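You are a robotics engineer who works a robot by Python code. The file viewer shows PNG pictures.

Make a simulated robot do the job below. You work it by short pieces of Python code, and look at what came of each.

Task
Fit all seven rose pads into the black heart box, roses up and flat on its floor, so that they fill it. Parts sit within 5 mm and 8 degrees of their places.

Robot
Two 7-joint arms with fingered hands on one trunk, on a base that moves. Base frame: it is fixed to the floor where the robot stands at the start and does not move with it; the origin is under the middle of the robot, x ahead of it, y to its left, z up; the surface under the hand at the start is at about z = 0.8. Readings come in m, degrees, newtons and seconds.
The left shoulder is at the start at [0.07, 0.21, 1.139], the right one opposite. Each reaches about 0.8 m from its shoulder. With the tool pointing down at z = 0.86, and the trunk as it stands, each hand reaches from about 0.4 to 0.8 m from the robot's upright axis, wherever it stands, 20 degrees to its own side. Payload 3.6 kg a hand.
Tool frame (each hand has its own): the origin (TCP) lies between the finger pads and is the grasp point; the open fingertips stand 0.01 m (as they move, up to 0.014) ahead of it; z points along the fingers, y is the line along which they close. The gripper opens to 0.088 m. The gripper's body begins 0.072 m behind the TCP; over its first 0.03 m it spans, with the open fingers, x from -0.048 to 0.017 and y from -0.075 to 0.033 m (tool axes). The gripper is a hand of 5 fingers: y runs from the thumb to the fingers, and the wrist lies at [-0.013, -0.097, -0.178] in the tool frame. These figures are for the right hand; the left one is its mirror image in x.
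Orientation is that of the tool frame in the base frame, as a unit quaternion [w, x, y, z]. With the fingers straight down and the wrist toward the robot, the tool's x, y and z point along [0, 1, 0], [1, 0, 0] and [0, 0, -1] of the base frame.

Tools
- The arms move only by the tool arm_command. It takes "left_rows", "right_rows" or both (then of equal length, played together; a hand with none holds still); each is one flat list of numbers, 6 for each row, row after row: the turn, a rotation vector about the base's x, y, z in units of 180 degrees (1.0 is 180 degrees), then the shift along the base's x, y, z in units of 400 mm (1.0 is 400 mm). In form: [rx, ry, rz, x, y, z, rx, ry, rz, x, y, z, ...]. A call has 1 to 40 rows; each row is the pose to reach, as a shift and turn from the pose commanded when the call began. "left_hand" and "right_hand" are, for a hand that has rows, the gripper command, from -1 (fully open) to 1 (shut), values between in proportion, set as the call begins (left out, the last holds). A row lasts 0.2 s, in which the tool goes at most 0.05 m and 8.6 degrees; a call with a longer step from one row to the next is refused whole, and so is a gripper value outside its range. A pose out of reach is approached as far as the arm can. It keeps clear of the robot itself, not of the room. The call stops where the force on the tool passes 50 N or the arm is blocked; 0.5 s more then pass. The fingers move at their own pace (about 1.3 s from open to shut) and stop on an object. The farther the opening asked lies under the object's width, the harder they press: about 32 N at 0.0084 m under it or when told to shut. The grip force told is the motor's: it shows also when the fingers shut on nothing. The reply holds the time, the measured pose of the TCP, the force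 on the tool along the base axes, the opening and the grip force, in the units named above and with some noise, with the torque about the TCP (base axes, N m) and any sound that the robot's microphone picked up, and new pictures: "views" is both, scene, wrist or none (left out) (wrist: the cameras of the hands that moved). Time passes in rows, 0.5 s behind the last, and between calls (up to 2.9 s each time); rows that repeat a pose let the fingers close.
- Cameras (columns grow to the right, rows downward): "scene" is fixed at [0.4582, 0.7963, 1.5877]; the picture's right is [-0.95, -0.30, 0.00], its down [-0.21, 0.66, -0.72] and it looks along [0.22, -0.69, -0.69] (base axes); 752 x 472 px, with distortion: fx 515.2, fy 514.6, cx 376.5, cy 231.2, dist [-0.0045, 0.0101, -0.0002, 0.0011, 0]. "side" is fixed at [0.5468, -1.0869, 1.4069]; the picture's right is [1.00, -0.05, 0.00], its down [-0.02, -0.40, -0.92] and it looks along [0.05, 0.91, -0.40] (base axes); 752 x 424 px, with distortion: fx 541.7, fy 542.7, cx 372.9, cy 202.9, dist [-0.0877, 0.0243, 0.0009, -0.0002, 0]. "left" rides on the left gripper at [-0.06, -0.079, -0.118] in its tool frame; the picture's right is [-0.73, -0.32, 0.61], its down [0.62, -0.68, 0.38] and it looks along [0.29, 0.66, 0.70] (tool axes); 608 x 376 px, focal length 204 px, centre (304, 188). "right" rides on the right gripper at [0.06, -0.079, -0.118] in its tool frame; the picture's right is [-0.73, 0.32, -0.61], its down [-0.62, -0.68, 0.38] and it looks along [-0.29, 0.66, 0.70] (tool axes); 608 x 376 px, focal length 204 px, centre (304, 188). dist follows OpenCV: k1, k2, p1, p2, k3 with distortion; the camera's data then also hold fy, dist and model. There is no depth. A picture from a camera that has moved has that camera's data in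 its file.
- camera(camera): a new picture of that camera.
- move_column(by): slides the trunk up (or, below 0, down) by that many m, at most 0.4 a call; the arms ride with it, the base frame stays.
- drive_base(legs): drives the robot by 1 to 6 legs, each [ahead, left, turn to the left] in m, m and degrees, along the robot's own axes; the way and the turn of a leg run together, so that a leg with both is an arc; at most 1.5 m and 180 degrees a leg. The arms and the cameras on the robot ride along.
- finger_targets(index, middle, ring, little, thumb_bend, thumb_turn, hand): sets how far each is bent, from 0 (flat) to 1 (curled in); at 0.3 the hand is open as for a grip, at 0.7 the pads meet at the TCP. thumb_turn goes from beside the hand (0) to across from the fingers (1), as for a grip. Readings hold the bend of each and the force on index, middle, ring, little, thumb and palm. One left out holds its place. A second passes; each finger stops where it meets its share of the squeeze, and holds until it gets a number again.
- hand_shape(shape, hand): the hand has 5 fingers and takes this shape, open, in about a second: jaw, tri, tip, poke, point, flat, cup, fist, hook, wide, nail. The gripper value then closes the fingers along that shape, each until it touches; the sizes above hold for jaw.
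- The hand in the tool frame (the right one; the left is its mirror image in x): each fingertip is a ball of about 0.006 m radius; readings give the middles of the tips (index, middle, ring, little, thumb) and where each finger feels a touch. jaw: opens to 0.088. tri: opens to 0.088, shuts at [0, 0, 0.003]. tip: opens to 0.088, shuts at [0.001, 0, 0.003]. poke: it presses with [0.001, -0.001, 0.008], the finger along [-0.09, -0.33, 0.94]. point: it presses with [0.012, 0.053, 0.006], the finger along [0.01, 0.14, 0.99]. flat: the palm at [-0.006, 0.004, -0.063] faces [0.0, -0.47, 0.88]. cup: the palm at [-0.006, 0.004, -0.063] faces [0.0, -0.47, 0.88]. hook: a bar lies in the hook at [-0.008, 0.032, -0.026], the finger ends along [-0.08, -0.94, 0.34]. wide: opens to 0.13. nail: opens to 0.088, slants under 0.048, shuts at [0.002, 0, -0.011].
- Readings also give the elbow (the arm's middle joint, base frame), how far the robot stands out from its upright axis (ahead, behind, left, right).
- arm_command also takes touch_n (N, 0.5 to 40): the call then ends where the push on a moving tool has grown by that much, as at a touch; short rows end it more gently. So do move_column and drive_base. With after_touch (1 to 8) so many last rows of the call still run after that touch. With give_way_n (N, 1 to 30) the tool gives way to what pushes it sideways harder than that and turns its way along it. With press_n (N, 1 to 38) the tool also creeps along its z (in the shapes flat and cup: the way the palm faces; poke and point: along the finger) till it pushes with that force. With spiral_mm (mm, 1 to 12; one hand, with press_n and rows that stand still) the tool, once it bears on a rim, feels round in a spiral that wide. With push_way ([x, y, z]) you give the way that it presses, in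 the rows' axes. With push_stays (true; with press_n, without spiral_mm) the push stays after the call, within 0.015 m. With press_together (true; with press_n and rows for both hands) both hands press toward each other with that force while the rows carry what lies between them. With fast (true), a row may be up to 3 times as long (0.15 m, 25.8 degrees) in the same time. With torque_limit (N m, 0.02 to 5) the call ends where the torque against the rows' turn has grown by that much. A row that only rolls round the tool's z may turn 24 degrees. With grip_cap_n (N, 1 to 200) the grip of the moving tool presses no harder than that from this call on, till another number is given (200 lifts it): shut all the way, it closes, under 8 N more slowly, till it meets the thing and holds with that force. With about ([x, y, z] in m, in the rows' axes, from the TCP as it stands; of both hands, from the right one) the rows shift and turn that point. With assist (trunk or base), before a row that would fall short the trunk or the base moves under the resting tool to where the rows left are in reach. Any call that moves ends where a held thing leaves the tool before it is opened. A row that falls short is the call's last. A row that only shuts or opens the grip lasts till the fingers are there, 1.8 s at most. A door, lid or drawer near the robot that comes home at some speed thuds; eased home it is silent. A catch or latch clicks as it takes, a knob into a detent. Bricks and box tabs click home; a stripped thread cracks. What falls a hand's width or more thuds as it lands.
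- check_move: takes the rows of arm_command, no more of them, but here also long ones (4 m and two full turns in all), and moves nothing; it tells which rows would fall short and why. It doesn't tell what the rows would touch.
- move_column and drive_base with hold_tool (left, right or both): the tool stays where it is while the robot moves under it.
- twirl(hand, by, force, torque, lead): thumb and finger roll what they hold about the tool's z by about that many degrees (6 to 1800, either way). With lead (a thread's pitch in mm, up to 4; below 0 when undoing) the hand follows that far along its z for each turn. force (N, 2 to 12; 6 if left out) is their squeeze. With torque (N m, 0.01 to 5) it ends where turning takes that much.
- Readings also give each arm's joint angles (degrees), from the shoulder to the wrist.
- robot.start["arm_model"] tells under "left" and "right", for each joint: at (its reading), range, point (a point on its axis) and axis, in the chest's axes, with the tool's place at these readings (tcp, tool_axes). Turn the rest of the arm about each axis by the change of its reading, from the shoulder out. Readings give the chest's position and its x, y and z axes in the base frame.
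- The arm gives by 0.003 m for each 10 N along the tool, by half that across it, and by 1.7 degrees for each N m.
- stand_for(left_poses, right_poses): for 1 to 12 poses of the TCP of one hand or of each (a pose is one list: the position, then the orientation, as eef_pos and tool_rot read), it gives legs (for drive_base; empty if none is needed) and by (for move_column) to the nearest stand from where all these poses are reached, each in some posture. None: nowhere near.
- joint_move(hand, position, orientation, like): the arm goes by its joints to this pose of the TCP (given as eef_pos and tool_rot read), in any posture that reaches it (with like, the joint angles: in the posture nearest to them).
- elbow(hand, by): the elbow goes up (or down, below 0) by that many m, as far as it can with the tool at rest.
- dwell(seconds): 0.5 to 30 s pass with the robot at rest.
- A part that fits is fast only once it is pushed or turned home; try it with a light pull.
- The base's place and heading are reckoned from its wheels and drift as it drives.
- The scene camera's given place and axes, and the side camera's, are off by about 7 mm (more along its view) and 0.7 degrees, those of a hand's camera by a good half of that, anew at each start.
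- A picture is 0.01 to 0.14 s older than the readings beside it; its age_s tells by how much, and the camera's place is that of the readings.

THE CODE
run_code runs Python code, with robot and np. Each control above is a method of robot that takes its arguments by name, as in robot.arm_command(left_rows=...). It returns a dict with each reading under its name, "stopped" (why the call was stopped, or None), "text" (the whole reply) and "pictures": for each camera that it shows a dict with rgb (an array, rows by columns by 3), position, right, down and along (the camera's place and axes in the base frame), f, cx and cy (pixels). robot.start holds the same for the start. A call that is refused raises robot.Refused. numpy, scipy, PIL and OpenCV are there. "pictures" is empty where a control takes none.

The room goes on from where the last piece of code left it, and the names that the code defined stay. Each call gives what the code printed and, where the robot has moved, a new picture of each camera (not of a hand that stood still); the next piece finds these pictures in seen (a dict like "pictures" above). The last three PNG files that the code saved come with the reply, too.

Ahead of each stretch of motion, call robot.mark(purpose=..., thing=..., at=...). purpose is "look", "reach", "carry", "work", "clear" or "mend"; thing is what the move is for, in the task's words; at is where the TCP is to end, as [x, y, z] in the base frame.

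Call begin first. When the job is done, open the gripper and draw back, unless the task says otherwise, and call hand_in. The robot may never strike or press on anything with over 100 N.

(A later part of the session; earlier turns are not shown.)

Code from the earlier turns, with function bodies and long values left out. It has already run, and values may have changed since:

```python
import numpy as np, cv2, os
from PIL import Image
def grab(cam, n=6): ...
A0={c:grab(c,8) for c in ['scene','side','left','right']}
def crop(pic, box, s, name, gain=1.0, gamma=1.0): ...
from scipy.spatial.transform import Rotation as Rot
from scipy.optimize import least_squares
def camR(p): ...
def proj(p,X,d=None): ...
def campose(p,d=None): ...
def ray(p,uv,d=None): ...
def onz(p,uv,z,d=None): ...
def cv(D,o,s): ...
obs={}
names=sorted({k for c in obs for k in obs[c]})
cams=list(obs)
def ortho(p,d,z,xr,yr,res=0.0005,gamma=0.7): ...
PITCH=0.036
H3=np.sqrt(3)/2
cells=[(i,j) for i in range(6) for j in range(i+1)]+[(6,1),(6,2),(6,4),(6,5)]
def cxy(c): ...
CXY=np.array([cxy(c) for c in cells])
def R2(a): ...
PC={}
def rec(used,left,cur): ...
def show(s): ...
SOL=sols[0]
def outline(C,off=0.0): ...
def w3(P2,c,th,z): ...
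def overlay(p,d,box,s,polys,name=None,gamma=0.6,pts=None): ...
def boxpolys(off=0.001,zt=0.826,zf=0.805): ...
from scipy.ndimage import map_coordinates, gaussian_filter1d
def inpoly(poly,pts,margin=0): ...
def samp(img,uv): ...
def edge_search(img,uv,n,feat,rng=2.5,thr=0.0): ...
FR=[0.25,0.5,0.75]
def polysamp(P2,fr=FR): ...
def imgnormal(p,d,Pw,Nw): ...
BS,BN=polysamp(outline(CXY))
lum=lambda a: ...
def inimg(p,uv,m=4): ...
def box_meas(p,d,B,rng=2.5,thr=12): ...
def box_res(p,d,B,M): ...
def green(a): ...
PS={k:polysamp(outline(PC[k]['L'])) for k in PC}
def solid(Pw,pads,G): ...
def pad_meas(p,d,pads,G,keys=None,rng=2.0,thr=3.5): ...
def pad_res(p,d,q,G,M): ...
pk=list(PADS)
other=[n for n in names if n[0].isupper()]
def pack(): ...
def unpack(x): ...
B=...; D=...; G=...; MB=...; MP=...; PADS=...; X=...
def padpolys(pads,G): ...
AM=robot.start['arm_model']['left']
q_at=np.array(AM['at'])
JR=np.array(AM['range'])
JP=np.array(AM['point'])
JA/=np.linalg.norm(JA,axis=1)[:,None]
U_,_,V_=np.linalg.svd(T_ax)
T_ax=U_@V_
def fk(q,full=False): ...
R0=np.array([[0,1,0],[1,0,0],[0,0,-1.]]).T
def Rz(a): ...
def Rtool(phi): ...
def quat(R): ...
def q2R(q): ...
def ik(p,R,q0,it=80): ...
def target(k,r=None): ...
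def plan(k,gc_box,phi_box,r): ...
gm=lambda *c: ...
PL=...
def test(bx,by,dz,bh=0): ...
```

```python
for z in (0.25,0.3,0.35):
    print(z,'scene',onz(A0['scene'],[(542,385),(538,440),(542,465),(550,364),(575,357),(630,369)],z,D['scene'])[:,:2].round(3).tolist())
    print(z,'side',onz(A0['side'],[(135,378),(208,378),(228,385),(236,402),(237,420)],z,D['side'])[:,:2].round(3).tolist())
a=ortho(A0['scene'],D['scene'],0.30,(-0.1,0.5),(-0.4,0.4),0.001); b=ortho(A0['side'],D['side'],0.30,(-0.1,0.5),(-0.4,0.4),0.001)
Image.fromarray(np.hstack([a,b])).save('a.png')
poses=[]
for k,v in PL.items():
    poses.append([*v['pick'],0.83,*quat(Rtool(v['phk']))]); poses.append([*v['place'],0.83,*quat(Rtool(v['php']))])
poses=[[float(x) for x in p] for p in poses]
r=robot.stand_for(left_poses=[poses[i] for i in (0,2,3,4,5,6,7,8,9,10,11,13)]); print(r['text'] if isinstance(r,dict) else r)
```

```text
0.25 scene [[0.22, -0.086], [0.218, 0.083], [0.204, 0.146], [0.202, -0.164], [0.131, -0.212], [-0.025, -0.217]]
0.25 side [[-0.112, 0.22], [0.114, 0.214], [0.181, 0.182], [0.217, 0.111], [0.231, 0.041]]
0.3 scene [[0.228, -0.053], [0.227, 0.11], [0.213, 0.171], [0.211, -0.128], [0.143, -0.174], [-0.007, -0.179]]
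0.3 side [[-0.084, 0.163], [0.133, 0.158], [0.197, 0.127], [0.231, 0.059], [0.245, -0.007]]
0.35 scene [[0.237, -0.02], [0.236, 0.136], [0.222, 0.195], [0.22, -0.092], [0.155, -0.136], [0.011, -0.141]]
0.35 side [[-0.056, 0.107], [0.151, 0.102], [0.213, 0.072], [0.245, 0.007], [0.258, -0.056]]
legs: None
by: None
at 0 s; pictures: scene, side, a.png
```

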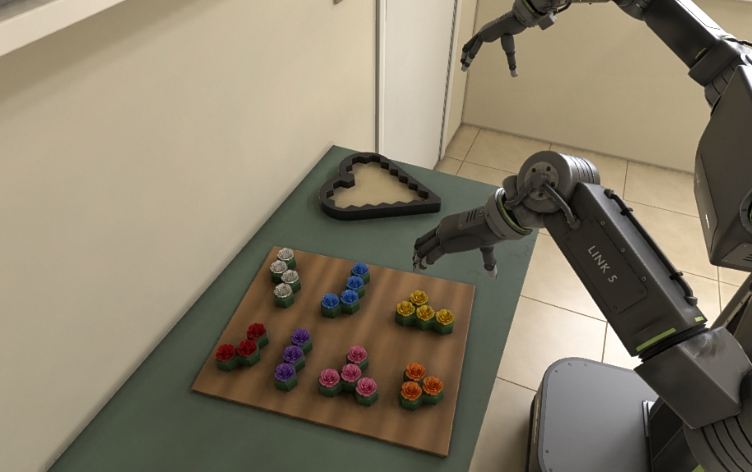

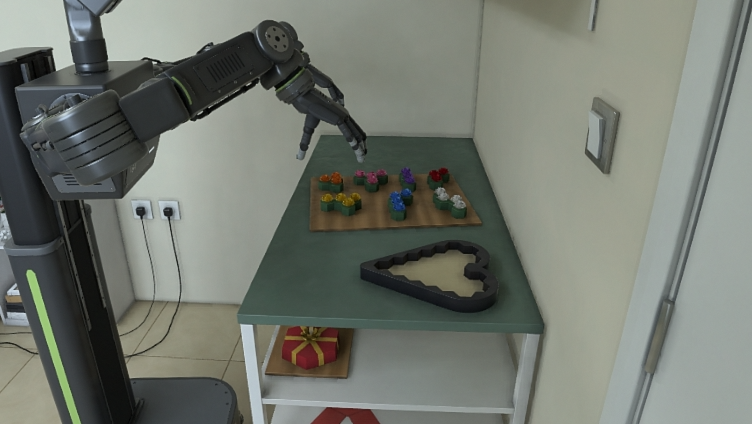

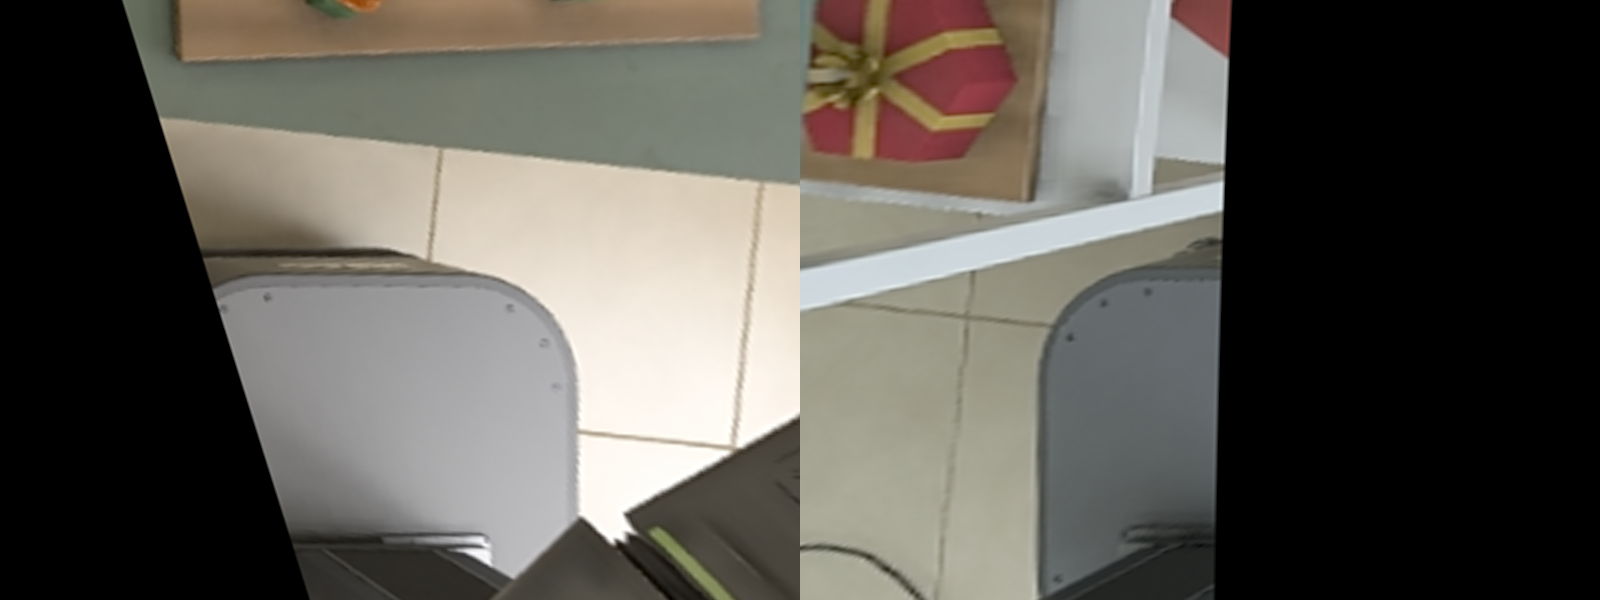

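```python
import time
nT=np.array([np.cos(np.radians(-6.2)),np.sin(np.radians(-6.2))]); tT=np.array([-nT[1],nT[0]]); dT=nT@[0.3388,-0.2346]
def base_ext(h):
    r=0.08; cs=np.array([[0.25-r,0.25-r],[0.25-r,-0.25+r],[-0.27+r,0.25-r],[-0.27+r,-0.25+r]])
    return (cs@R2(h).T@nT).max()+r
def margin(q): 
    m=np.minimum(q-JR[:,0],JR[:,1]-q); m[3]=min(m[3]-20,JR[3,1]-q[3]); return m.min()
def test(bx,by,dz,bh=0,it=40):
    ch=np.array([bx,by,1.1395+dz]); out=[]
    for k,v in PL.items():
        for pos,ph in [(v['pick'],v['phk']),(v['place'],v['php'])]:
            q0=np.array([70,35-bh,-75,70,80,-50,ph+20.])
            q,e=ik(Rz(-bh)@(np.r_[pos,0.835]-ch),Rtool(ph-bh),q0,it)
            out.append((k,round(ph),round(e*1000),round(margin(q)),q.round(0)))
    return out
t0=time.time()
for h in (-6,-25,-45,-65):
    dd=dT-base_ext(h)-0.03
    for s_ in (-0.2,-0.1,0.0):
        b=nT*dd+tT*s_
        for dz in (0.0,0.08):
            o=test(*b,dz,h); print(h,b.round(3),dz,[a[3] if a[2]<1 else -a[2]-100 for a in o])
print(time.time()-t0)
```

```text
-6 [ 0.059 -0.208] 0.0 [-108, 31, 31, -103, -152, 8, 1, -162, -237, 10, -226, 6, 23, -107]
-6 [ 0.059 -0.208] 0.08 [-145, 39, 25, -126, -137, 11, -127, -183, -261, -120, -269, -124, 12, -128]
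-6 [ 0.07  -0.108] 0.0 [31, 27, 38, -101, -104, 6, 37, -165, -203, 10, -157, 13, 24, -149]
-6 [ 0.07  -0.108] 0.08 [24, 34, 46, -125, 3, 12, 39, -188, -232, -122, -196, -117, 28, -156]
-6 [ 0.081 -0.009] 0.0 [21, 24, 31, -118, 7, -246, 30, -185, -185, -110, 0, -2, 5, -256]
-6 [ 0.081 -0.009] 0.08 [29, 30, 40, -143, 11, -244, 39, -210, -209, -144, -131, -134, 14, -264]
-25 [ 0.015 -0.203] 0.0 [-122, 26, 32, 4, -177, 7, -116, -142, -238, 23, -208, 19, 26, 14]
-25 [ 0.015 -0.203] 0.08 [-155, 35, 21, -113, -150, 11, -155, -168, -260, 0, -268, -102, 11, -101]
-25 [ 0.025 -0.103] 0.0 [36, 26, 43, 10, 2, 5, 22, -143, -198, 26, -158, 27, 25, -113]
-25 [ 0.025 -0.103] 0.08 [23, 35, 49, -102, 8, 9, -179, -165, -223, 8, -196, 9, 13, -135]
-25 [ 0.036 -0.004] 0.0 [28, 25, 29, 10, 11, 4, 33, -157, -171, 18, 7, 23, 8, -158]
-25 [ 0.036 -0.004] 0.08 [37, 32, 38, -115, 17, -101, 15, -181, -200, -103, -125, 1, 17, -178]
-45 [-0.009 -0.2  ] 0.0 [-229, 22, 24, 8, -186, 6, -162, -127, -266, 33, -264, 28, 11, 12]
-45 [-0.009 -0.2  ] 0.08 [-180, 30, 3, 5, -214, 14, -208, -150, -281, 18, -279, 11, 5, 21]
-45 [ 0.002 -0.101] 0.0 [30, 18, 32, 15, 2, 2, 19, -117, -200, 40, -172, 39, 1, 9]
-45 [ 0.002 -0.101] 0.08 [14, 26, 6, 17, 10, 8, 15, -140, -226, 28, -207, 27, 2, 13]
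-45 [ 0.013 -0.001] 0.0 [42, 21, 29, 19, 14, 3, 15, -120, -166, 38, 6, 39, 1, -104]
-45 [ 0.013 -0.001] 0.08 [46, 29, 33, 20, 17, 6, 15, -143, -191, 27, -127, 29, 24, -129]
-65 [-0.003 -0.201] 0.0 [-180, 20, -107, 9, -295, 21, -198, -147, -256, 26, -247, 24, -125, 20]
-65 [-0.003 -0.201] 0.08 [-214, 20, -130, -165, -235, 28, -219, -137, -346, 4, -301, 13, -150, 30]
-65 [ 0.008 -0.101] 0.0 [11, 11, 4, 20, -120, 5, -108, 11, -258, 45, -190, 38, -207, 9]
-65 [ 0.008 -0.101] 0.08 [-116, 20, 5, -162, -119, 14, -131, -115, -503, 8, -226, -102, -202, 19]
-65 [ 0.019 -0.002] 0.0 [20, 10, 6, 23, 7, -113, -165, 17, -286, 48, -105, 48, -247, 5]
-65 [ 0.019 -0.002] 0.08 [12, 18, 8, 12, 9, 6, -148, -11, -184, 45, -142, 44, -209, 14]
15.701509952545166
at 0 s; pictures: none, as the robot has not moved
```

```python
owner={}
for k,(r,ids) in SOL.items():
    for n,i in enumerate(ids): owner[cells[i]]=k
def cellat(xy):
    i=int(round(xy[0]/(PITCH*H3))); j=int(round(xy[1]/PITCH+i/2)); return (i,j)
OPT={}
for k,(r0,ids) in SOL.items():
    C=CXY[list(ids)]; cb=C.mean(0); OPT[k]=[]
    rots=[r for r in (0,60,-60,120,-120,180) if np.linalg.norm((PC[k]['L']@R2(r).T+cb)[:,None]-C[None],axis=2).min(1).max()<1e-4]
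    for ph in (-150,-90,-30,30,90):
        u=R2(ph)@[PITCH,0]
        for c in C:
            if owner.get(cellat(c-u))==k: continue
            n=1
            while owner.get(cellat(c+n*u))==k: n+=1
            if n>2: continue
            g=c+u*(n-1)/2; offc=abs((cb-g)@(R2(ph)@[0,1])); alo=(cb-g)@u/PITCH
            if offc>0.016: continue
            for r in rots:
                pl=plan(k,g,ph,r); pl['phk']=(pl['phk']+180)%360-180
                if -125<pl['phk']<100: OPT[k].append(dict(pl,g=g,ph=ph,n=n,offc=offc,alo=alo,thumb=owner.get(cellat(c-u),'#'),finger=owner.get(cellat(c+n*u),'#'),cell=cellat(c)))
def best_ik(pos,ph,st,z=0.835):
    bx,by,dz,bh=st; ch=np.array([bx,by,1.1395+dz]); best=(-200,None)
    for q0 in ([70,35-bh*0.7,-75,70,80,-50,ph+20.],[70,20-bh*0.7,-90,60,60,-50,ph+20.]):
        q,e=ik(Rz(-bh)@(np.r_[pos,z]-ch),Rtool(ph-bh),np.array(q0,float),40)
        m=margin(q) if e<1e-3 else -100-e*1000
        if m>best[0] or best[1] is None: best=(m,q)
        if m>10: break
    return best
STS=[(*(nT*(dT-base_ext(h)-0.03)+tT*s_),0.0,h) for h,s_ in [(-45,-0.02),(-55,0.0),(-65,0.02)]]
print(np.round(STS,3))
for k in OPT:
    for o in OPT[k]:
        print(k,o['cell'],'n',o['n'],'ph',o['ph'],'r',o['r'],'off',round(o['offc']*1000),round(o['alo']*1000),'th',o['thumb'],'fi',o['finger'],'pick',round(o['phk']),'place',round(o['php']),
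              [(round(best_ik(o['pick'],o['phk'],st)[0]),round(best_ik(o['place'],o['php'],st)[0])) for st in STS])
```

```text
[[  0.011  -0.021   0.    -45.   ]
 [  0.012  -0.001   0.    -55.   ]
 [  0.021   0.018   0.    -65.   ]]
p (1, 1) n 1 ph -90 r -60 off 0 0 th # fi b pick -28 place -95 [(15, 28), (24, 37), (13, 32)]
p (1, 1) n 1 ph -30 r -60 off 0 0 th # fi b pick 32 place -35 [(42, 20), (33, 15), (23, 10)]
p (1, 1) n 1 ph 90 r 120 off 0 0 th b fi # pick -28 place 85 [(15, -126), (24, -144), (13, -187)]
b (2, 1) n 1 ph -90 r -60 off 16 0 th p fi y pick -28 place -95 [(28, 23), (26, 30), (13, 30)]
b (3, 2) n 1 ph -90 r -60 off 16 18 th w fi y pick -28 place -95 [(32, 18), (22, 24), (26, 25)]
b (2, 1) n 1 ph -30 r -60 off 8 13 th p fi y pick 32 place -35 [(19, 29), (16, 23), (13, 18)]
y (3, 0) n 1 ph -150 r 180 off 8 -4 th k fi # pick 62 place -155 [(-6, -210), (-9, -192), (-10, -233)]
y (3, 0) n 1 ph 30 r 180 off 8 4 th # fi k pick -118 place 25 [(12, 3), (10, 1), (7, -109)]
y (3, 0) n 2 ph 90 r 180 off 0 -9 th # fi b pick -58 place 85 [(13, -199), (4, -152), (12, -152)]
w (5, 4) n 2 ph -150 r -120 off 0 0 th r fi b pick -28 place -155 [(22, -229), (18, -221), (27, -272)]
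w (5, 4) n 1 ph -90 r -120 off 16 9 th r fi k pick 32 place -95 [(27, -114), (35, 4), (38, 15)]
w (4, 3) n 1 ph -90 r -120 off 16 -9 th r fi b pick 32 place -95 [(27, 11), (33, 16), (43, 24)]
w (5, 4) n 2 ph -30 r 60 off 16 -27 th r fi # pick -88 place -35 [(-170, 38), (-164, 43), (-154, 48)]
w (5, 4) n 2 ph -30 r -120 off 16 -27 th r fi # pick 92 place -35 [(-101, 38), (-103, 43), (4, 48)]
w (3, 3) n 2 ph -30 r 60 off 16 27 th # fi k pick -88 place -35 [(-169, 38), (-157, 34), (-163, 29)]
w (3, 3) n 2 ph -30 r -120 off 16 27 th # fi k pick 92 place -35 [(-128, 38), (-115, 34), (-11, 29)]
w (4, 3) n 2 ph 30 r 60 off 0 0 th b fi r pick -28 place 25 [(22, 7), (18, 6), (27, 7)]
w (5, 4) n 1 ph 90 r 60 off 16 -9 th k fi r pick 32 place 85 [(27, -163), (33, -167), (43, -138)]
w (4, 3) n 1 ph 90 r 60 off 16 9 th b fi r pick 32 place 85 [(27, -167), (35, -135), (38, -132)]
k (5, 2) n 2 ph -150 r -60 off 0 -18 th # fi y pick -88 place -155 [(-122, -222), (-130, -213), (-137, -208)]
k (5, 2) n 2 ph -150 r 180 off 0 -18 th # fi y pick 32 place -155 [(28, -222), (18, -213), (9, -208)]
k (5, 3) n 2 ph -90 r -60 off 0 18 th w fi o pick -28 place -95 [(15, -118), (26, 1), (5, 16)]
k (5, 3) n 2 ph -90 r 180 off 0 18 th w fi o pick 92 place -95 [(13, -118), (23, 1), (23, 16)]
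k (5, 2) n 2 ph -30 r 60 off 0 -18 th b fi # pick -88 place -35 [(-122, 35), (-130, 38), (-137, 44)]
k (5, 2) n 2 ph -30 r -60 off 0 -18 th b fi # pick 32 place -35 [(28, 35), (18, 38), (9, 44)]
k (4, 1) n 2 ph 30 r 60 off 0 18 th y fi # pick -28 place 25 [(15, 6), (26, 5), (5, 3)]
k (4, 1) n 2 ph 30 r -60 off 0 18 th y fi # pick 92 place 25 [(13, 6), (23, 5), (23, 3)]
k (5, 2) n 2 ph 90 r 60 off 0 -18 th o fi w pick 32 place 85 [(28, -177), (18, -178), (9, -164)]
k (5, 2) n 2 ph 90 r 180 off 0 -18 th o fi w pick -88 place 85 [(-122, -177), (-130, -178), (-137, -164)]
r (5, 5) n 2 ph -150 r -60 off 10 -12 th # fi w pick -88 place -155 [(-224, -234), (-317, -255), (-229, -281)]
r (5, 5) n 1 ph -90 r -60 off 0 12 th # fi w pick -28 place -95 [(-151, -112), (-136, 1), (-143, 14)]
r (5, 5) n 2 ph -30 r -60 off 10 -12 th # fi # pick 32 place -35 [(-104, 40), (-1, 46), (7, 47)]
r (4, 4) n 2 ph 30 r -60 off 10 12 th w fi # pick 92 place 25 [(-129, 8), (-132, 8), (-111, 10)]
o (6, 1) n 2 ph -150 r -60 off 10 0 th # fi # pick -88 place -155 [(5, -235), (4, -228), (-120, -223)]
o (6, 1) n 2 ph -150 r 180 off 10 0 th # fi # pick 32 place -155 [(3, -235), (2, -228), (-128, -223)]
o (5, 1) n 2 ph -90 r -60 off 10 0 th k fi # pick -28 place -95 [(20, -128), (18, -108), (3, 14)]
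o (5, 1) n 2 ph -90 r 180 off 10 0 th k fi # pick 92 place -95 [(11, -128), (9, -108), (9, 14)]
o (5, 1) n 2 ph -30 r 60 off 10 0 th k fi # pick -88 place -35 [(5, 30), (4, 37), (-120, 41)]
o (5, 1) n 2 ph -30 r -60 off 10 0 th k fi # pick 32 place -35 [(3, 30), (2, 37), (-128, 41)]
o (5, 0) n 2 ph 30 r 60 off 10 0 th # fi # pick -28 place 25 [(20, 4), (18, 8), (3, 6)]
o (5, 0) n 2 ph 30 r -60 off 10 0 th # fi # pick 92 place 25 [(11, 4), (9, 8), (9, 6)]
o (5, 0) n 2 ph 90 r 60 off 10 0 th # fi k pick 32 place 85 [(3, -203), (2, -209), (-128, -194)]
o (5, 0) n 2 ph 90 r 180 off 10 0 th # fi k pick -88 place 85 [(5, -203), (4, -209), (-120, -194)]
at 0 s; pictures: none, as the robot has not moved
```

```python
for z in (0.03,0.06,0.1,0.15):
    print(z,onz(A0['scene'],[(530.5,405),(528,430),(526,465)],z,D['scene'])[:,:2].round(3).tolist(), onz(A0['side'],[(242,418)],z,D['side'])[:,:2].round(3).tolist())
crop(A0['side'],(120,300,360,424),6,'a.png',gamma=0.6)
def Rtool(phi,lean=0.0):
    # lean>0: the wrist goes toward the tool's -x (index side of the left hand)
    return Rz(phi)@R0@Rot.from_euler('y',lean,degrees=True).as_matrix()
print(Rtool(-88,30)@[0.013,-0.097,-0.178])
def base_ext(h):
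    r=0.10; cs=np.array([[0.245-r,0.245-r],[0.245-r,-0.245+r],[-0.27+r,0.245-r],[-0.27+r,-0.245+r]])
    return (cs@R2(h).T@nT).max()+r
def best_ik(pos,ph,st,lean=0,z=0.835):
    bx,by,dz,bh=st; ch=np.array([bx,by,1.1395+dz]); best=(-200,None)
    for q0 in ([70,35-bh*0.7,-75,70,80,-50,ph+20.],[100,20-bh*0.7,-110,60,60,-50,ph+20.],[40,20-bh*0.7,-50,60,100,-50,ph+20.]):
        q,e=ik(Rz(-bh)@(np.r_[pos,z]-ch),Rtool(ph-bh,lean),np.array(q0,float),40)
        m=margin(q) if e<1e-3 else -100-e*1000
        if m>best[0] or best[1] is None: best=(m,q)
        if m>10: break
    return best
def getopt(k,cell,ph,r): return [o for o in OPT[k] if o['cell']==cell and o['ph']==ph and o['r']==r][0]
cand=[('p',(1,1),-90,-60,0),('b',(3,2),-90,-60,0),('y',(3,0),30,180,0),('k',(5,3),-90,-60,0),('k',(5,3),-90,-60,15),('w',(5,4),-30,60,0),('w',(5,4),-30,60,25),('w',(5,4),-30,-120,0),('w',(5,4),-30,-120,-10),('r',(5,5),-30,-60,0),('o',(5,0),30,60,0)]
t0=time.time()
for h in (-55,-65,-75,-85):
    for s_ in (-0.03,0.03,0.09):
        st=(*(nT*(dT-base_ext(h)-0.028)+tT*s_),0.02,h); out=[]
        for k,c,ph,r,le in cand:
            o=getopt(k,c,ph,r); out.append(f"{k}:{round(best_ik(o['pick'],o['phk'],st,le)[0])}/{round(best_ik(o['place'],o['php'],st,le)[0])}")
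        print(np.round(st,3),' '.join(out))
print(time.time()-t0)
```

```text
0.03 [[0.212, -0.147], [0.212, -0.059], [0.208, 0.053]] [[0.188, 0.264]]
0.06 [[0.217, -0.129], [0.217, -0.042], [0.213, 0.068]] [[0.195, 0.234]]
0.1 [[0.223, -0.104], [0.223, -0.02], [0.219, 0.087]] [[0.206, 0.195]]
0.15 [[0.231, -0.074], [0.231, 0.008], [0.227, 0.111]] [[0.219, 0.146]]
[-0.0811  0.0942  0.1607]
[  0.026  -0.033   0.02  -55.   ] p:13/34 b:18/29 y:10/2 k:2/13 k:17/36 w:-171/49 w:-103/31 w:5/49 w:10/46 r:-106/50 o:7/9
[  0.033   0.027   0.02  -55.   ] p:20/35 b:24/29 y:17/2 k:1/13 k:11/36 w:-141/44 w:10/25 w:-105/44 w:3/46 r:24/47 o:14/9
[  0.039   0.086   0.02  -55.   ] p:21/38 b:16/28 y:16/3 k:23/1 k:8/34 w:-123/39 w:-116/22 w:-123/39 w:-114/43 r:40/42 o:2/-110
[  0.032  -0.034   0.02  -65.   ] p:-104/29 b:4/17 y:6/1 k:-164/22 k:3/17 w:-162/45 w:-107/34 w:14/45 w:23/37 r:-121/46 o:-111/8
[  0.038   0.026   0.02  -65.   ] p:10/29 b:26/25 y:7/-102 k:-167/22 k:7/34 w:-144/44 w:18/30 w:9/44 w:15/49 r:19/44 o:-112/8
[  0.045   0.086   0.02  -65.   ] p:8/31 b:17/38 y:9/0 k:10/21 k:17/44 w:-118/46 w:16/24 w:-104/46 w:9/51 r:29/45 o:7/8
[  0.043  -0.035   0.02  -75.   ] p:-127/22 b:-162/26 y:-113/9 k:-225/12 k:-148/23 w:-195/37 w:-117/29 w:13/37 w:23/27 r:-142/32 o:-252/10
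[  0.05    0.025   0.02  -75.   ] p:1/25 b:12/28 y:-112/-104 k:-237/8 k:-124/25 w:-172/39 w:13/30 w:21/39 w:29/39 r:10/39 o:-227/7
[  0.056   0.084   0.02  -75.   ] p:-136/25 b:19/23 y:-108/-112 k:-109/17 k:1/26 w:-164/39 w:16/30 w:15/39 w:22/44 r:17/38 o:-191/6
[  0.06   -0.037   0.02  -85.   ] p:-163/7 b:-247/13 y:-132/14 k:-311/15 k:-316/16 w:-193/20 w:-128/26 w:13/20 w:17/14 r:-165/14 o:-422/19
[  0.067   0.023   0.02  -85.   ] p:-5/13 b:-105/19 y:-129/14 k:-369/23 k:-292/23 w:-171/30 w:9/25 w:14/30 w:17/22 r:-106/25 o:-392/11
[  0.073   0.083   0.02  -85.   ] p:-220/21 b:4/27 y:-125/1 k:-248/20 k:-172/26 w:-129/34 w:5/27 w:24/34 w:27/33 r:5/31 o:-352/6
23.08278775215149
at 0 s; pictures: a.png
```

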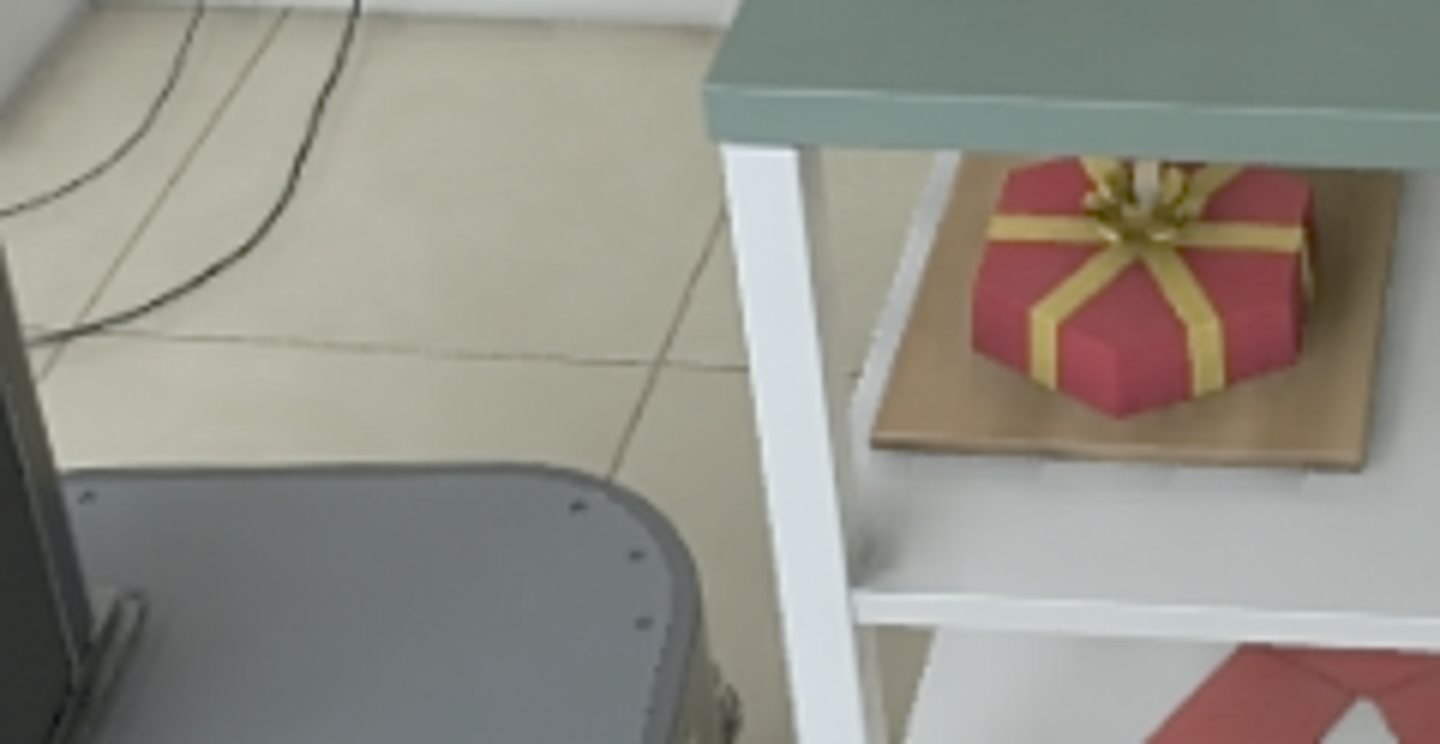

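```python
cur0=(np.array(robot.start['left_eef_pos']),q2R(robot.start['left_tool_rot']))
def mkrows(p0,R0_,poses):
    out=[]
    for p,R in poses: out+=list(Rot.from_matrix(R@R0_.T).as_rotvec()/np.pi)+list((np.array(p)-p0)/0.4)
    return [float(x) for x in out]
def emul(st,seq):
    bx,by,dz,bh=st; ps=[]
    for pos,z,ph,le in seq: ps.append((Rz(-bh)@(np.r_[pos,z-dz]-[bx,by,0])+[0.005,0.002,0],Rtool(ph-bh,le)))
    return robot.check_move(left_rows=mkrows(*cur0,ps))
def seqfor(c):
    k,cell,ph,r,le=c; o=getopt(k,cell,ph,r)
    return [(o['pick'],0.90,o['phk'],le),(o['pick'],0.83,o['phk'],le),((o['pick']+o['place'])/2,0.9,(o['phk']+o['php'])/2,le),(o['place'],0.90,o['php'],le),(o['place'],0.83,o['php'],le)]
st=(*(nT*0.035+tT*0.03),0.0,-50)
for c in cand:
    r=emul(st,seqfor(c)); print(c,r['text'])
```

```text
('p', (1, 1), -90, -60, 0) every row is in reach
left fingertips at the last pose, as now bent (base frame): [[0.529, 0.356, 0.83], [0.539, 0.365, 0.829], [0.549, 0.375, 0.832], [0.557, 0.385, 0.848], [0.462, 0.429, 0.83]]
('b', (3, 2), -90, -60, 0) every row is in reach
left fingertips at the last pose, as now bent (base frame): [[0.573, 0.4, 0.83], [0.583, 0.409, 0.829], [0.593, 0.419, 0.832], [0.601, 0.429, 0.848], [0.506, 0.473, 0.83]]
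('y', (3, 0), 30, 180, 0) every row is in reach
left fingertips at the last pose, as now bent (base frame): [[0.61, 0.433, 0.83], [0.597, 0.438, 0.829], [0.583, 0.441, 0.832], [0.57, 0.443, 0.848], [0.58, 0.339, 0.83]]
('k', (5, 3), -90, -60, 0) every row is in reach
left fingertips at the last pose, as now bent (base frame): [[0.63, 0.431, 0.83], [0.64, 0.44, 0.829], [0.65, 0.45, 0.832], [0.658, 0.461, 0.848], [0.563, 0.505, 0.83]]
('k', (5, 3), -90, -60, 15) every row is in reach
left fingertips at the last pose, as now bent (base frame): [[0.63, 0.432, 0.828], [0.64, 0.441, 0.831], [0.649, 0.45, 0.837], [0.654, 0.457, 0.856], [0.563, 0.505, 0.83]]
('w', (5, 4), -30, 60, 0) left hand would fall short: row 1, 2, 3 (row 1: joint 6 at its end (1 is at the shoulder); short by 0.038 m and 3.0 degrees; another posture of the arm reaches the last pose; with assist the robot looks for a place from which the rows are in reach)
left fingertips at the last pose, as now bent (base frame): [[0.626, 0.52, 0.83], [0.624, 0.534, 0.829], [0.62, 0.547, 0.832], [0.615, 0.559, 0.848], [0.529, 0.499, 0.83]]
('w', (5, 4), -30, 60, 25) every row is in reach
left fingertips at the last pose, as now bent (base frame): [[0.626, 0.521, 0.828], [0.623, 0.534, 0.833], [0.621, 0.545, 0.841], [0.617, 0.55, 0.861], [0.529, 0.5, 0.831]]
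('w', (5, 4), -30, -120, 0) left hand would fall short: row 1, 2, 3 (row 1: joint 3, 6 at its end (1 is at the shoulder); short by 0.36 m and 106.0 degrees; another posture of the arm reaches the last pose; with assist the robot looks for a place from which the rows are in reach)
left fingertips at the last pose, as now bent (base frame): [[0.626, 0.52, 0.83], [0.624, 0.534, 0.829], [0.62, 0.547, 0.832], [0.615, 0.559, 0.848], [0.529, 0.499, 0.83]]
('w', (5, 4), -30, -120, -10) left hand would fall short: row 1, 2, 3 (row 1: joint 3, 6 at its end (1 is at the shoulder); short by 0.358 m and 106.0 degrees; another posture of the arm reaches the last pose; with assist the robot looks for a place from which the rows are in reach)
left fingertips at the last pose, as now bent (base frame): [[0.626, 0.52, 0.83], [0.624, 0.533, 0.827], [0.62, 0.547, 0.828], [0.614, 0.562, 0.841], [0.529, 0.499, 0.83]]
('r', (5, 5), -30, -60, 0) every row is in reach
left fingertips at the last pose, as now bent (base frame): [[0.601, 0.545, 0.83], [0.598, 0.559, 0.829], [0.594, 0.573, 0.832], [0.589, 0.585, 0.848], [0.504, 0.525, 0.83]]
('o', (5, 0), 30, 60, 0) left hand would fall short: row 1, 2, 3 (row 1: joint 4 at its end (1 is at the shoulder); short by 0.317 m and 13.0 degrees; another posture of the arm reaches the last pose; with assist the robot looks for a place from which the rows are in reach)
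left fingertips at the last pose, as now bent (base frame): [[0.684, 0.469, 0.83], [0.671, 0.474, 0.829], [0.657, 0.477, 0.832], [0.644, 0.479, 0.848], [0.654, 0.375, 0.83]]
at 0 s; pictures: scene, side
```

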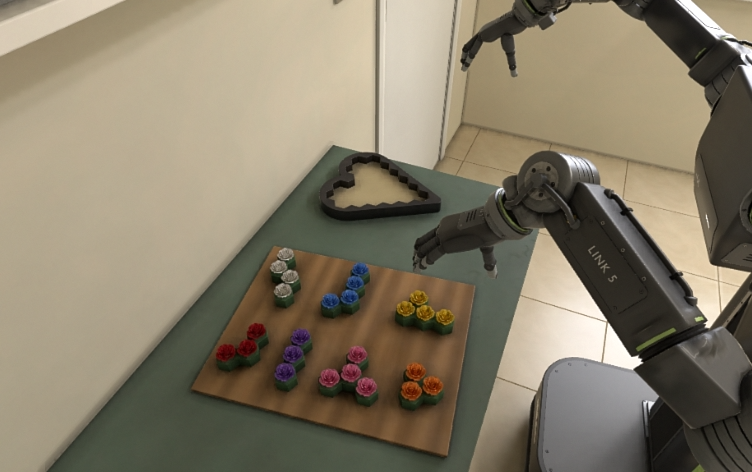

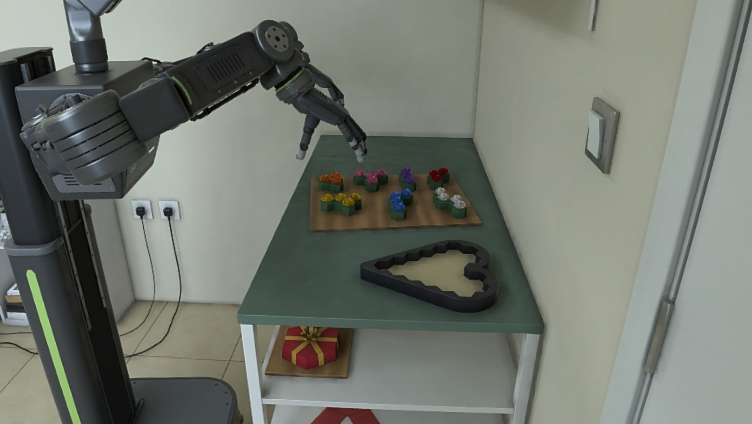

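```python
pre=[(np.array([0.68,0.0]),0.95,-40,0)]
C={'p':('p',(1,1),-90,-60,0),'p2':('p',(1,1),-30,-60,0),'b':('b',(3,2),-90,-60,0),'y':('y',(3,0),30,180,0),'k':('k',(5,3),-90,-60,10),'w':('w',(5,4),-30,60,25),'r':('r',(5,5),-30,-60,0),'o':('o',(5,0),30,60,0)}
for h,s_,dz in [(-50,0.03,0),(-45,0.03,0),(-45,0.03,0.03),(-45,0.0,0),(-40,0.02,0),(-50,0.06,0)]:
    st=(*(nT*0.035+tT*s_),dz,h); print(np.round(st,3))
    for ch in (['p','b'],['b','y'],['k','w'],['r','o']):
        seq=pre+sum([seqfor(C[c]) for c in ch],[])
        try: r=emul(st,seq); print('   ',ch,r['text'].split('\n')[0][:170])
        except Exception as e: print(ch,e)
```

```text
[  0.038   0.026   0.    -50.   ]
    ['p', 'b'] every row is in reach
    ['b', 'y'] every row is in reach
    ['k', 'w'] every row is in reach
    ['r', 'o'] left hand would fall short: row 7, 8, 9, 10, 11 (row 7: joint 2, 5 at its end (1 is at the shoulder); short by 0.059 m and 1.0 degrees; another posture of the arm reaches
[  0.038   0.026   0.    -45.   ]
    ['p', 'b'] every row is in reach
    ['b', 'y'] every row is in reach
    ['k', 'w'] every row is in reach
    ['r', 'o'] left hand would fall short: row 7, 9, 10, 11 (row 7: joint 2, 5 at its end (1 is at the shoulder); short by 0.018 m and 0.0 degrees; the last pose is in reach with the tr
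[  0.038   0.026   0.03  -45.   ]
    ['p', 'b'] every row is in reach
    ['b', 'y'] every row is in reach
    ['k', 'w'] every row is in reach
    ['r', 'o'] left hand would fall short: row 9, 10, 11 (row 9: joint 2, 5 at its end (1 is at the shoulder); short by 0.068 m and 6.0 degrees; the last pose is in reach with the trunk
[  0.035  -0.004   0.    -45.   ]
    ['p', 'b'] every row is in reach
    ['b', 'y'] every row is in reach
    ['k', 'w'] every row is in reach
    ['r', 'o'] left hand would fall short: row 7, 9, 10, 11 (row 7: joint 2, 5 at its end (1 is at the shoulder); short by 0.018 m and 0.0 degrees; another posture of the arm reaches th
[  0.037   0.016   0.    -40.   ]
    ['p', 'b'] every row is in reach
    ['b', 'y'] every row is in reach
    ['k', 'w'] every row is in reach
    ['r', 'o'] left hand would fall short: row 9, 10, 11 (row 9: joint 2, 5 at its end (1 is at the shoulder); short by 0.088 m and 8.0 degrees; the last pose is in reach with the trunk
[  0.041   0.056   0.    -50.   ]
    ['p', 'b'] every row is in reach
    ['b', 'y'] every row is in reach
    ['k', 'w'] every row is in reach
    ['r', 'o'] left hand would fall short: row 7, 8, 9, 10, 11 (row 7: joint 2 at its end (1 is at the shoulder); short by 0.063 m and 1.0 degrees; another posture of the arm reaches th
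at 0 s; pictures: scene, side
```

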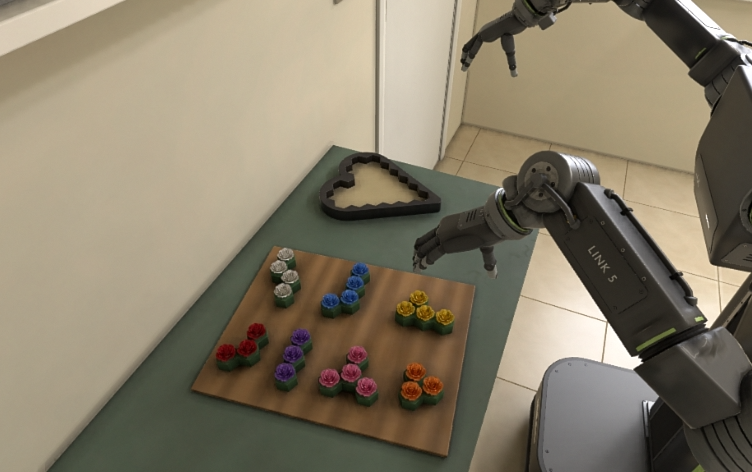

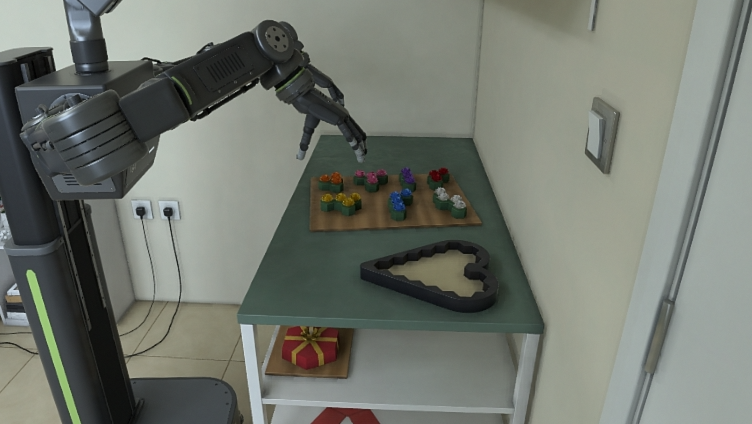

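```python
for h,s_,dz in [(-45,0.02,0),(-45,0.0,0.03),(-42,-0.01,0)]:
    st=(*(nT*0.035+tT*s_),dz,h); print(np.round(st,3))
    for oc in [('o',(5,0),30,60,0),('o',(5,0),30,60,-15),('o',(5,0),30,60,15),('o',(5,0),30,-60,0),('o',(5,0),30,-60,-15)]:
        o=getopt(*oc[:4])
        seq=pre+seqfor(C['r'])+[(np.array([0.7,0.2]),0.92,(o['phk']-35)/2,oc[4])]+seqfor(oc)
        try: r=emul(st,seq); print('   ',oc,r['text'].split('\n')[0][:190])
        except Exception as e: print(ch,e)
        print('        ',best_ik(o['pick'],o['phk'],st,oc[4]),best_ik(o['place'],o['php'],st,oc[4]))
```

```text
[  0.037   0.016   0.    -45.   ]
    ('o', (5, 0), 30, 60, 0) left hand would fall short: row 8, 10, 11, 12 (row 8: joint 2, 5 at its end (1 is at the shoulder); short by 0.018 m and 0.0 degrees; another posture of the arm reaches the last pose; with a
         (np.float64(8.675163724552277), array([  12.5839,  126.4626, -108.0632,  115.3248,   83.801 ,   38.8956,   16.5647])) (np.float64(3.1281883879160404), array([ 78.7879,  19.1423, -96.2192,  25.1282,  56.2949, -70.7452,  87.2315]))
    ('o', (5, 0), 30, 60, -15) left hand would fall short: row 11, 12 (row 11: joint 2, 5 at its end (1 is at the shoulder); short by 0.292 m and 25.0 degrees; another posture of the arm reaches the last pose; with assist
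         (np.float64(-105.10236804201789), array([  85.5875,  147.    , -116.4806,  103.7463,  131.0538,  -40.296 ,  -50.9267])) (np.float64(12.669317275493299), array([ 73.4256,  35.2342, -85.2223,  53.9647,  41.8567, -68.3307, 106.0358]))
    ('o', (5, 0), 30, 60, 15) left hand would fall short: row 8, 11, 12 (row 8: joint 2 at its end (1 is at the shoulder); short by 0.034 m and 1.0 degrees; no clear posture reaches the last pose from here; it does with 
         (np.float64(-1.1532488945097157), array([  65.1726,  145.605 , -119.722 ,  125.1532,   16.8417,   -9.5673,   51.4413])) (np.float64(-133.59524820582197), array([ 77.6241,   6.0917, -89.5533,   2.    ,  48.7483, -75.476 ,  70.09  ]))
    ('o', (5, 0), 30, -60, 0) left hand would fall short: row 11, 12 (row 11: joint 1, 2 at its end (1 is at the shoulder); short by 0.098 m and 11.0 degrees; another posture of the arm reaches the last pose; with assist
         (np.float64(1.4912171371950507), array([ 22.963 , 121.4979, -82.6446, 122.5088,  65.5902, -61.8908, 158.9946])) (np.float64(3.1281883879160404), array([ 78.7879,  19.1423, -96.2192,  25.1282,  56.2949, -70.7452,  87.2315]))
    ('o', (5, 0), 30, -60, -15) left hand would fall short: row 11, 12 (row 11: joint 1, 2 at its end (1 is at the shoulder); short by 0.049 m and 5.0 degrees; another posture of the arm reaches the last pose; with assist 
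         (np.float64(-6.0328110076350185), array([  55.9894,  125.4685, -106.6862,  130.0328,   42.0994,  -72.7534,  168.5028])) (np.float64(12.669317275493299), array([ 73.4256,  35.2342, -85.2223,  53.9647,  41.8567, -68.3307, 106.0358]))
[  0.035  -0.004   0.03  -45.   ]
    ('o', (5, 0), 30, 60, 0) left hand would fall short: row 10, 11, 12 (row 10: joint 2, 5 at its end (1 is at the shoulder); short by 0.044 m and 4.0 degrees; another posture of the arm reaches the last pose; with ass
         (np.float64(15.543742353932373), array([  23.8811,  122.1156, -115.9603,  108.4563,   79.206 ,   36.0597,   18.0395])) (np.float64(6.954217478562409), array([ 75.7683,  22.5563, -95.8176,  28.9542,  54.5771, -68.5842,  89.7601]))
    ('o', (5, 0), 30, 60, -15) left hand would fall short: row 11, 12 (row 11: joint 2, 5 at its end (1 is at the shoulder); short by 0.267 m and 23.0 degrees; another posture of the arm reaches the last pose; with assist
         (np.float64(0.3410271533529112), array([  92.2143,  146.659 , -120.3247,   96.2719,  129.6525,  -43.289 ,  -54.9786])) (np.float64(15.215082543702266), array([ 68.7262,  37.028 , -82.3351,  54.5143,  38.6901, -65.7849, 106.5374]))
    ('o', (5, 0), 30, 60, 15) left hand would fall short: row 8, 11, 12 (row 8: joint 2 at its end (1 is at the shoulder); short by 0.009 m and 0.0 degrees; no clear posture reaches the last pose from here; it does with 
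         (np.float64(3.6245121214156484), array([  70.4394,  143.3755, -125.3796,  118.4705,   11.3807,   -6.9196,   53.5026])) (np.float64(-133.3022918658403), array([ 74.6838,   7.5409, -89.0808,   2.    ,  48.2827, -73.452 ,  70.8829]))
    ('o', (5, 0), 30, -60, 0) left hand would fall short: row 11, 12 (row 11: joint 1, 2 at its end (1 is at the shoulder); short by 0.102 m and 11.0 degrees; another posture of the arm reaches the last pose; with assist
         (np.float64(6.824044156783884), array([ 24.4297, 117.1215, -88.2239, 117.176 ,  62.2508, -58.5691, 159.5538])) (np.float64(6.954217478562409), array([ 75.7683,  22.5563, -95.8176,  28.9542,  54.5771, -68.5842,  89.7601]))
    ('o', (5, 0), 30, -60, -15) left hand would fall short: row 11, 12 (row 11: joint 1, 2 at its end (1 is at the shoulder); short by 0.056 m and 6.0 degrees; another posture of the arm reaches the last pose; with assist 
         (np.float64(-0.31118092301410627), array([  63.1262,  123.8386, -116.047 ,  124.3112,   37.8226,  -70.1178,  167.3466])) (np.float64(15.215082543702266), array([ 68.7262,  37.028 , -82.3351,  54.5143,  38.6901, -65.7849, 106.5374]))
[  0.034  -0.014   0.    -42.   ]
    ('o', (5, 0), 30, 60, 0) left hand would fall short: row 10, 11, 12 (row 10: joint 2, 5 at its end (1 is at the shoulder); short by 0.057 m and 5.0 degrees; another posture of the arm reaches the last pose; with ass
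         (np.float64(13.611911687936242), array([  16.6693,  125.9169, -106.9999,  110.3881,   74.7342,   35.4302,   23.9029])) (np.float64(9.145133230174334), array([ 79.4624,  21.1029, -97.9129,  31.1451,  56.611 , -70.858 ,  88.5396]))
    ('o', (5, 0), 30, 60, -15) left hand would fall short: row 11, 12 (row 11: joint 2, 5 at its end (1 is at the shoulder); short by 0.279 m and 24.0 degrees; another posture of the arm reaches the last pose; with assist
         (np.float64(2.8631952225294697), array([  89.5088,  144.1368, -115.2036,   98.2807,  129.2637,  -45.5557,  -51.3272])) (np.float64(13.33422857092502), array([ 73.2642,  35.4447, -85.1719,  55.9133,  41.5983, -67.6658, 104.9281]))
    ('o', (5, 0), 30, 60, 15) left hand would fall short: row 10, 11, 12 (row 10: joint 6 at its end (1 is at the shoulder); short by 0.017 m and 1.0 degrees; no clear posture reaches the last pose from here; it does wit
         (np.float64(3.371547843580842), array([  64.0261,  142.0543, -117.6737,  120.6285,   28.2991,   -5.9683,   40.5372])) (np.float64(-129.42018077909705), array([  80.6011,   15.6296, -105.1623,   24.366 ,   62.1096,  -79.7935,   79.33  ]))
    ('o', (5, 0), 30, -60, 0) left hand would fall short: row 11, 12 (row 11: joint 1, 2 at its end (1 is at the shoulder); short by 0.098 m and 11.0 degrees; another posture of the arm reaches the last pose; with assist
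         (np.float64(5.226732769461194), array([ 21.7051, 120.4044, -80.5867, 118.7733,  66.0245, -60.6747, 154.5663])) (np.float64(9.145133230174334), array([ 79.4624,  21.1029, -97.9129,  31.1451,  56.611 , -70.858 ,  88.5396]))
    ('o', (5, 0), 30, -60, -15) left hand would fall short: row 11, 12 (row 11: joint 1, 2 at its end (1 is at the shoulder); short by 0.047 m and 5.0 degrees; another posture of the arm reaches the last pose; with assist 
         (np.float64(-2.390673282357639), array([  53.4757,  123.9555, -103.9654,  126.3907,   42.7381,  -69.3153,  165.3431])) (np.float64(13.33422857092502), array([ 73.2642,  35.4447, -85.1719,  55.9133,  41.5983, -67.6658, 104.9281]))
at 0 s; pictures: scene, side
```

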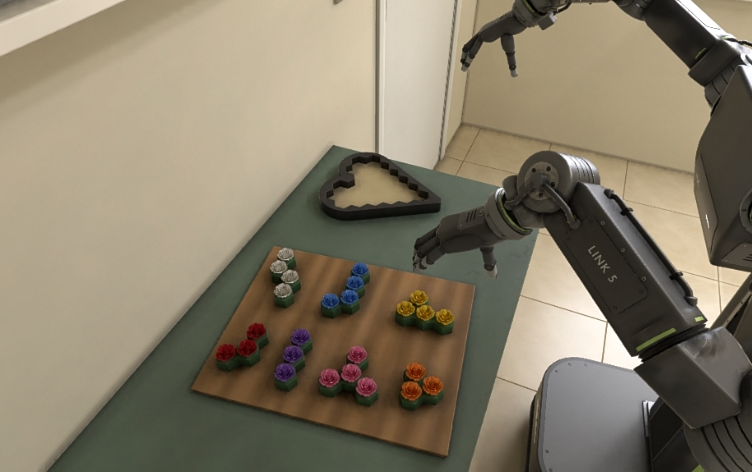

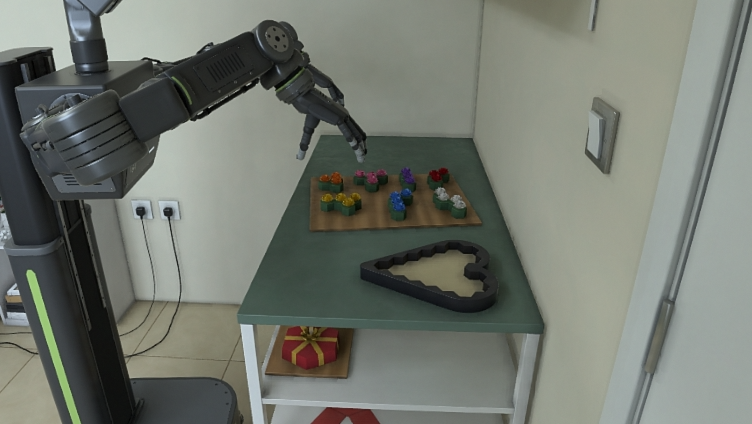

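```python
def ok(st,seq):
    t=emul(st,seq)['text']; return t.startswith('every row')
def oseq(oc):
    o=getopt(*oc[:4]); return pre+[(np.array([0.7,0.2]),0.92,(o['phk']-35)/2,oc[4])]+seqfor(oc)
t0=time.time()
for h in (-32,-38,-44):
    for s_ in (-0.09,-0.06,-0.03):
        for dz in (0.0,0.03):
            st=(*(nT*0.042+tT*s_),dz,h)
            o=[ok(st,oseq(('o',(5,0),30,60,le))) for le in (0,-7)]
            rest={c:ok(st,pre+seqfor(C[c])) for c in 'rwky'} if any(o) else None
            print(np.round(st,3),o,rest)
print(time.time()-t0)
```

```text
[  0.032  -0.094   0.    -32.   ] [True, True] {'r': False, 'w': False, 'k': True, 'y': True}
[  0.032  -0.094   0.03  -32.   ] [True, True] {'r': False, 'w': False, 'k': True, 'y': True}
[  0.035  -0.064   0.    -32.   ] [True, True] {'r': False, 'w': False, 'k': True, 'y': True}
[  0.035  -0.064   0.03  -32.   ] [False, True] {'r': False, 'w': False, 'k': True, 'y': True}
[  0.039  -0.034   0.    -32.   ] [False, True] {'r': True, 'w': False, 'k': True, 'y': True}
[  0.039  -0.034   0.03  -32.   ] [False, True] {'r': False, 'w': False, 'k': True, 'y': True}
[  0.032  -0.094   0.    -38.   ] [True, True] {'r': False, 'w': False, 'k': True, 'y': True}
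[  0.032  -0.094   0.03  -38.   ] [True, True] {'r': False, 'w': False, 'k': True, 'y': True}
[  0.035  -0.064   0.    -38.   ] [True, True] {'r': False, 'w': False, 'k': True, 'y': True}
[  0.035  -0.064   0.03  -38.   ] [True, True] {'r': False, 'w': False, 'k': True, 'y': True}
[  0.039  -0.034   0.    -38.   ] [True, True] {'r': True, 'w': True, 'k': True, 'y': True}
[  0.039  -0.034   0.03  -38.   ] [True, True] {'r': True, 'w': False, 'k': True, 'y': True}
[  0.032  -0.094   0.    -44.   ] [False, False] None
[  0.032  -0.094   0.03  -44.   ] [False, False] None
[  0.035  -0.064   0.    -44.   ] [False, False] None
[  0.035  -0.064   0.03  -44.   ] [False, False] None
[  0.039  -0.034   0.    -44.   ] [False, False] None
[  0.039  -0.034   0.03  -44.   ] [False, False] None
43.51608872413635
at 0 s; pictures: scene, side
```

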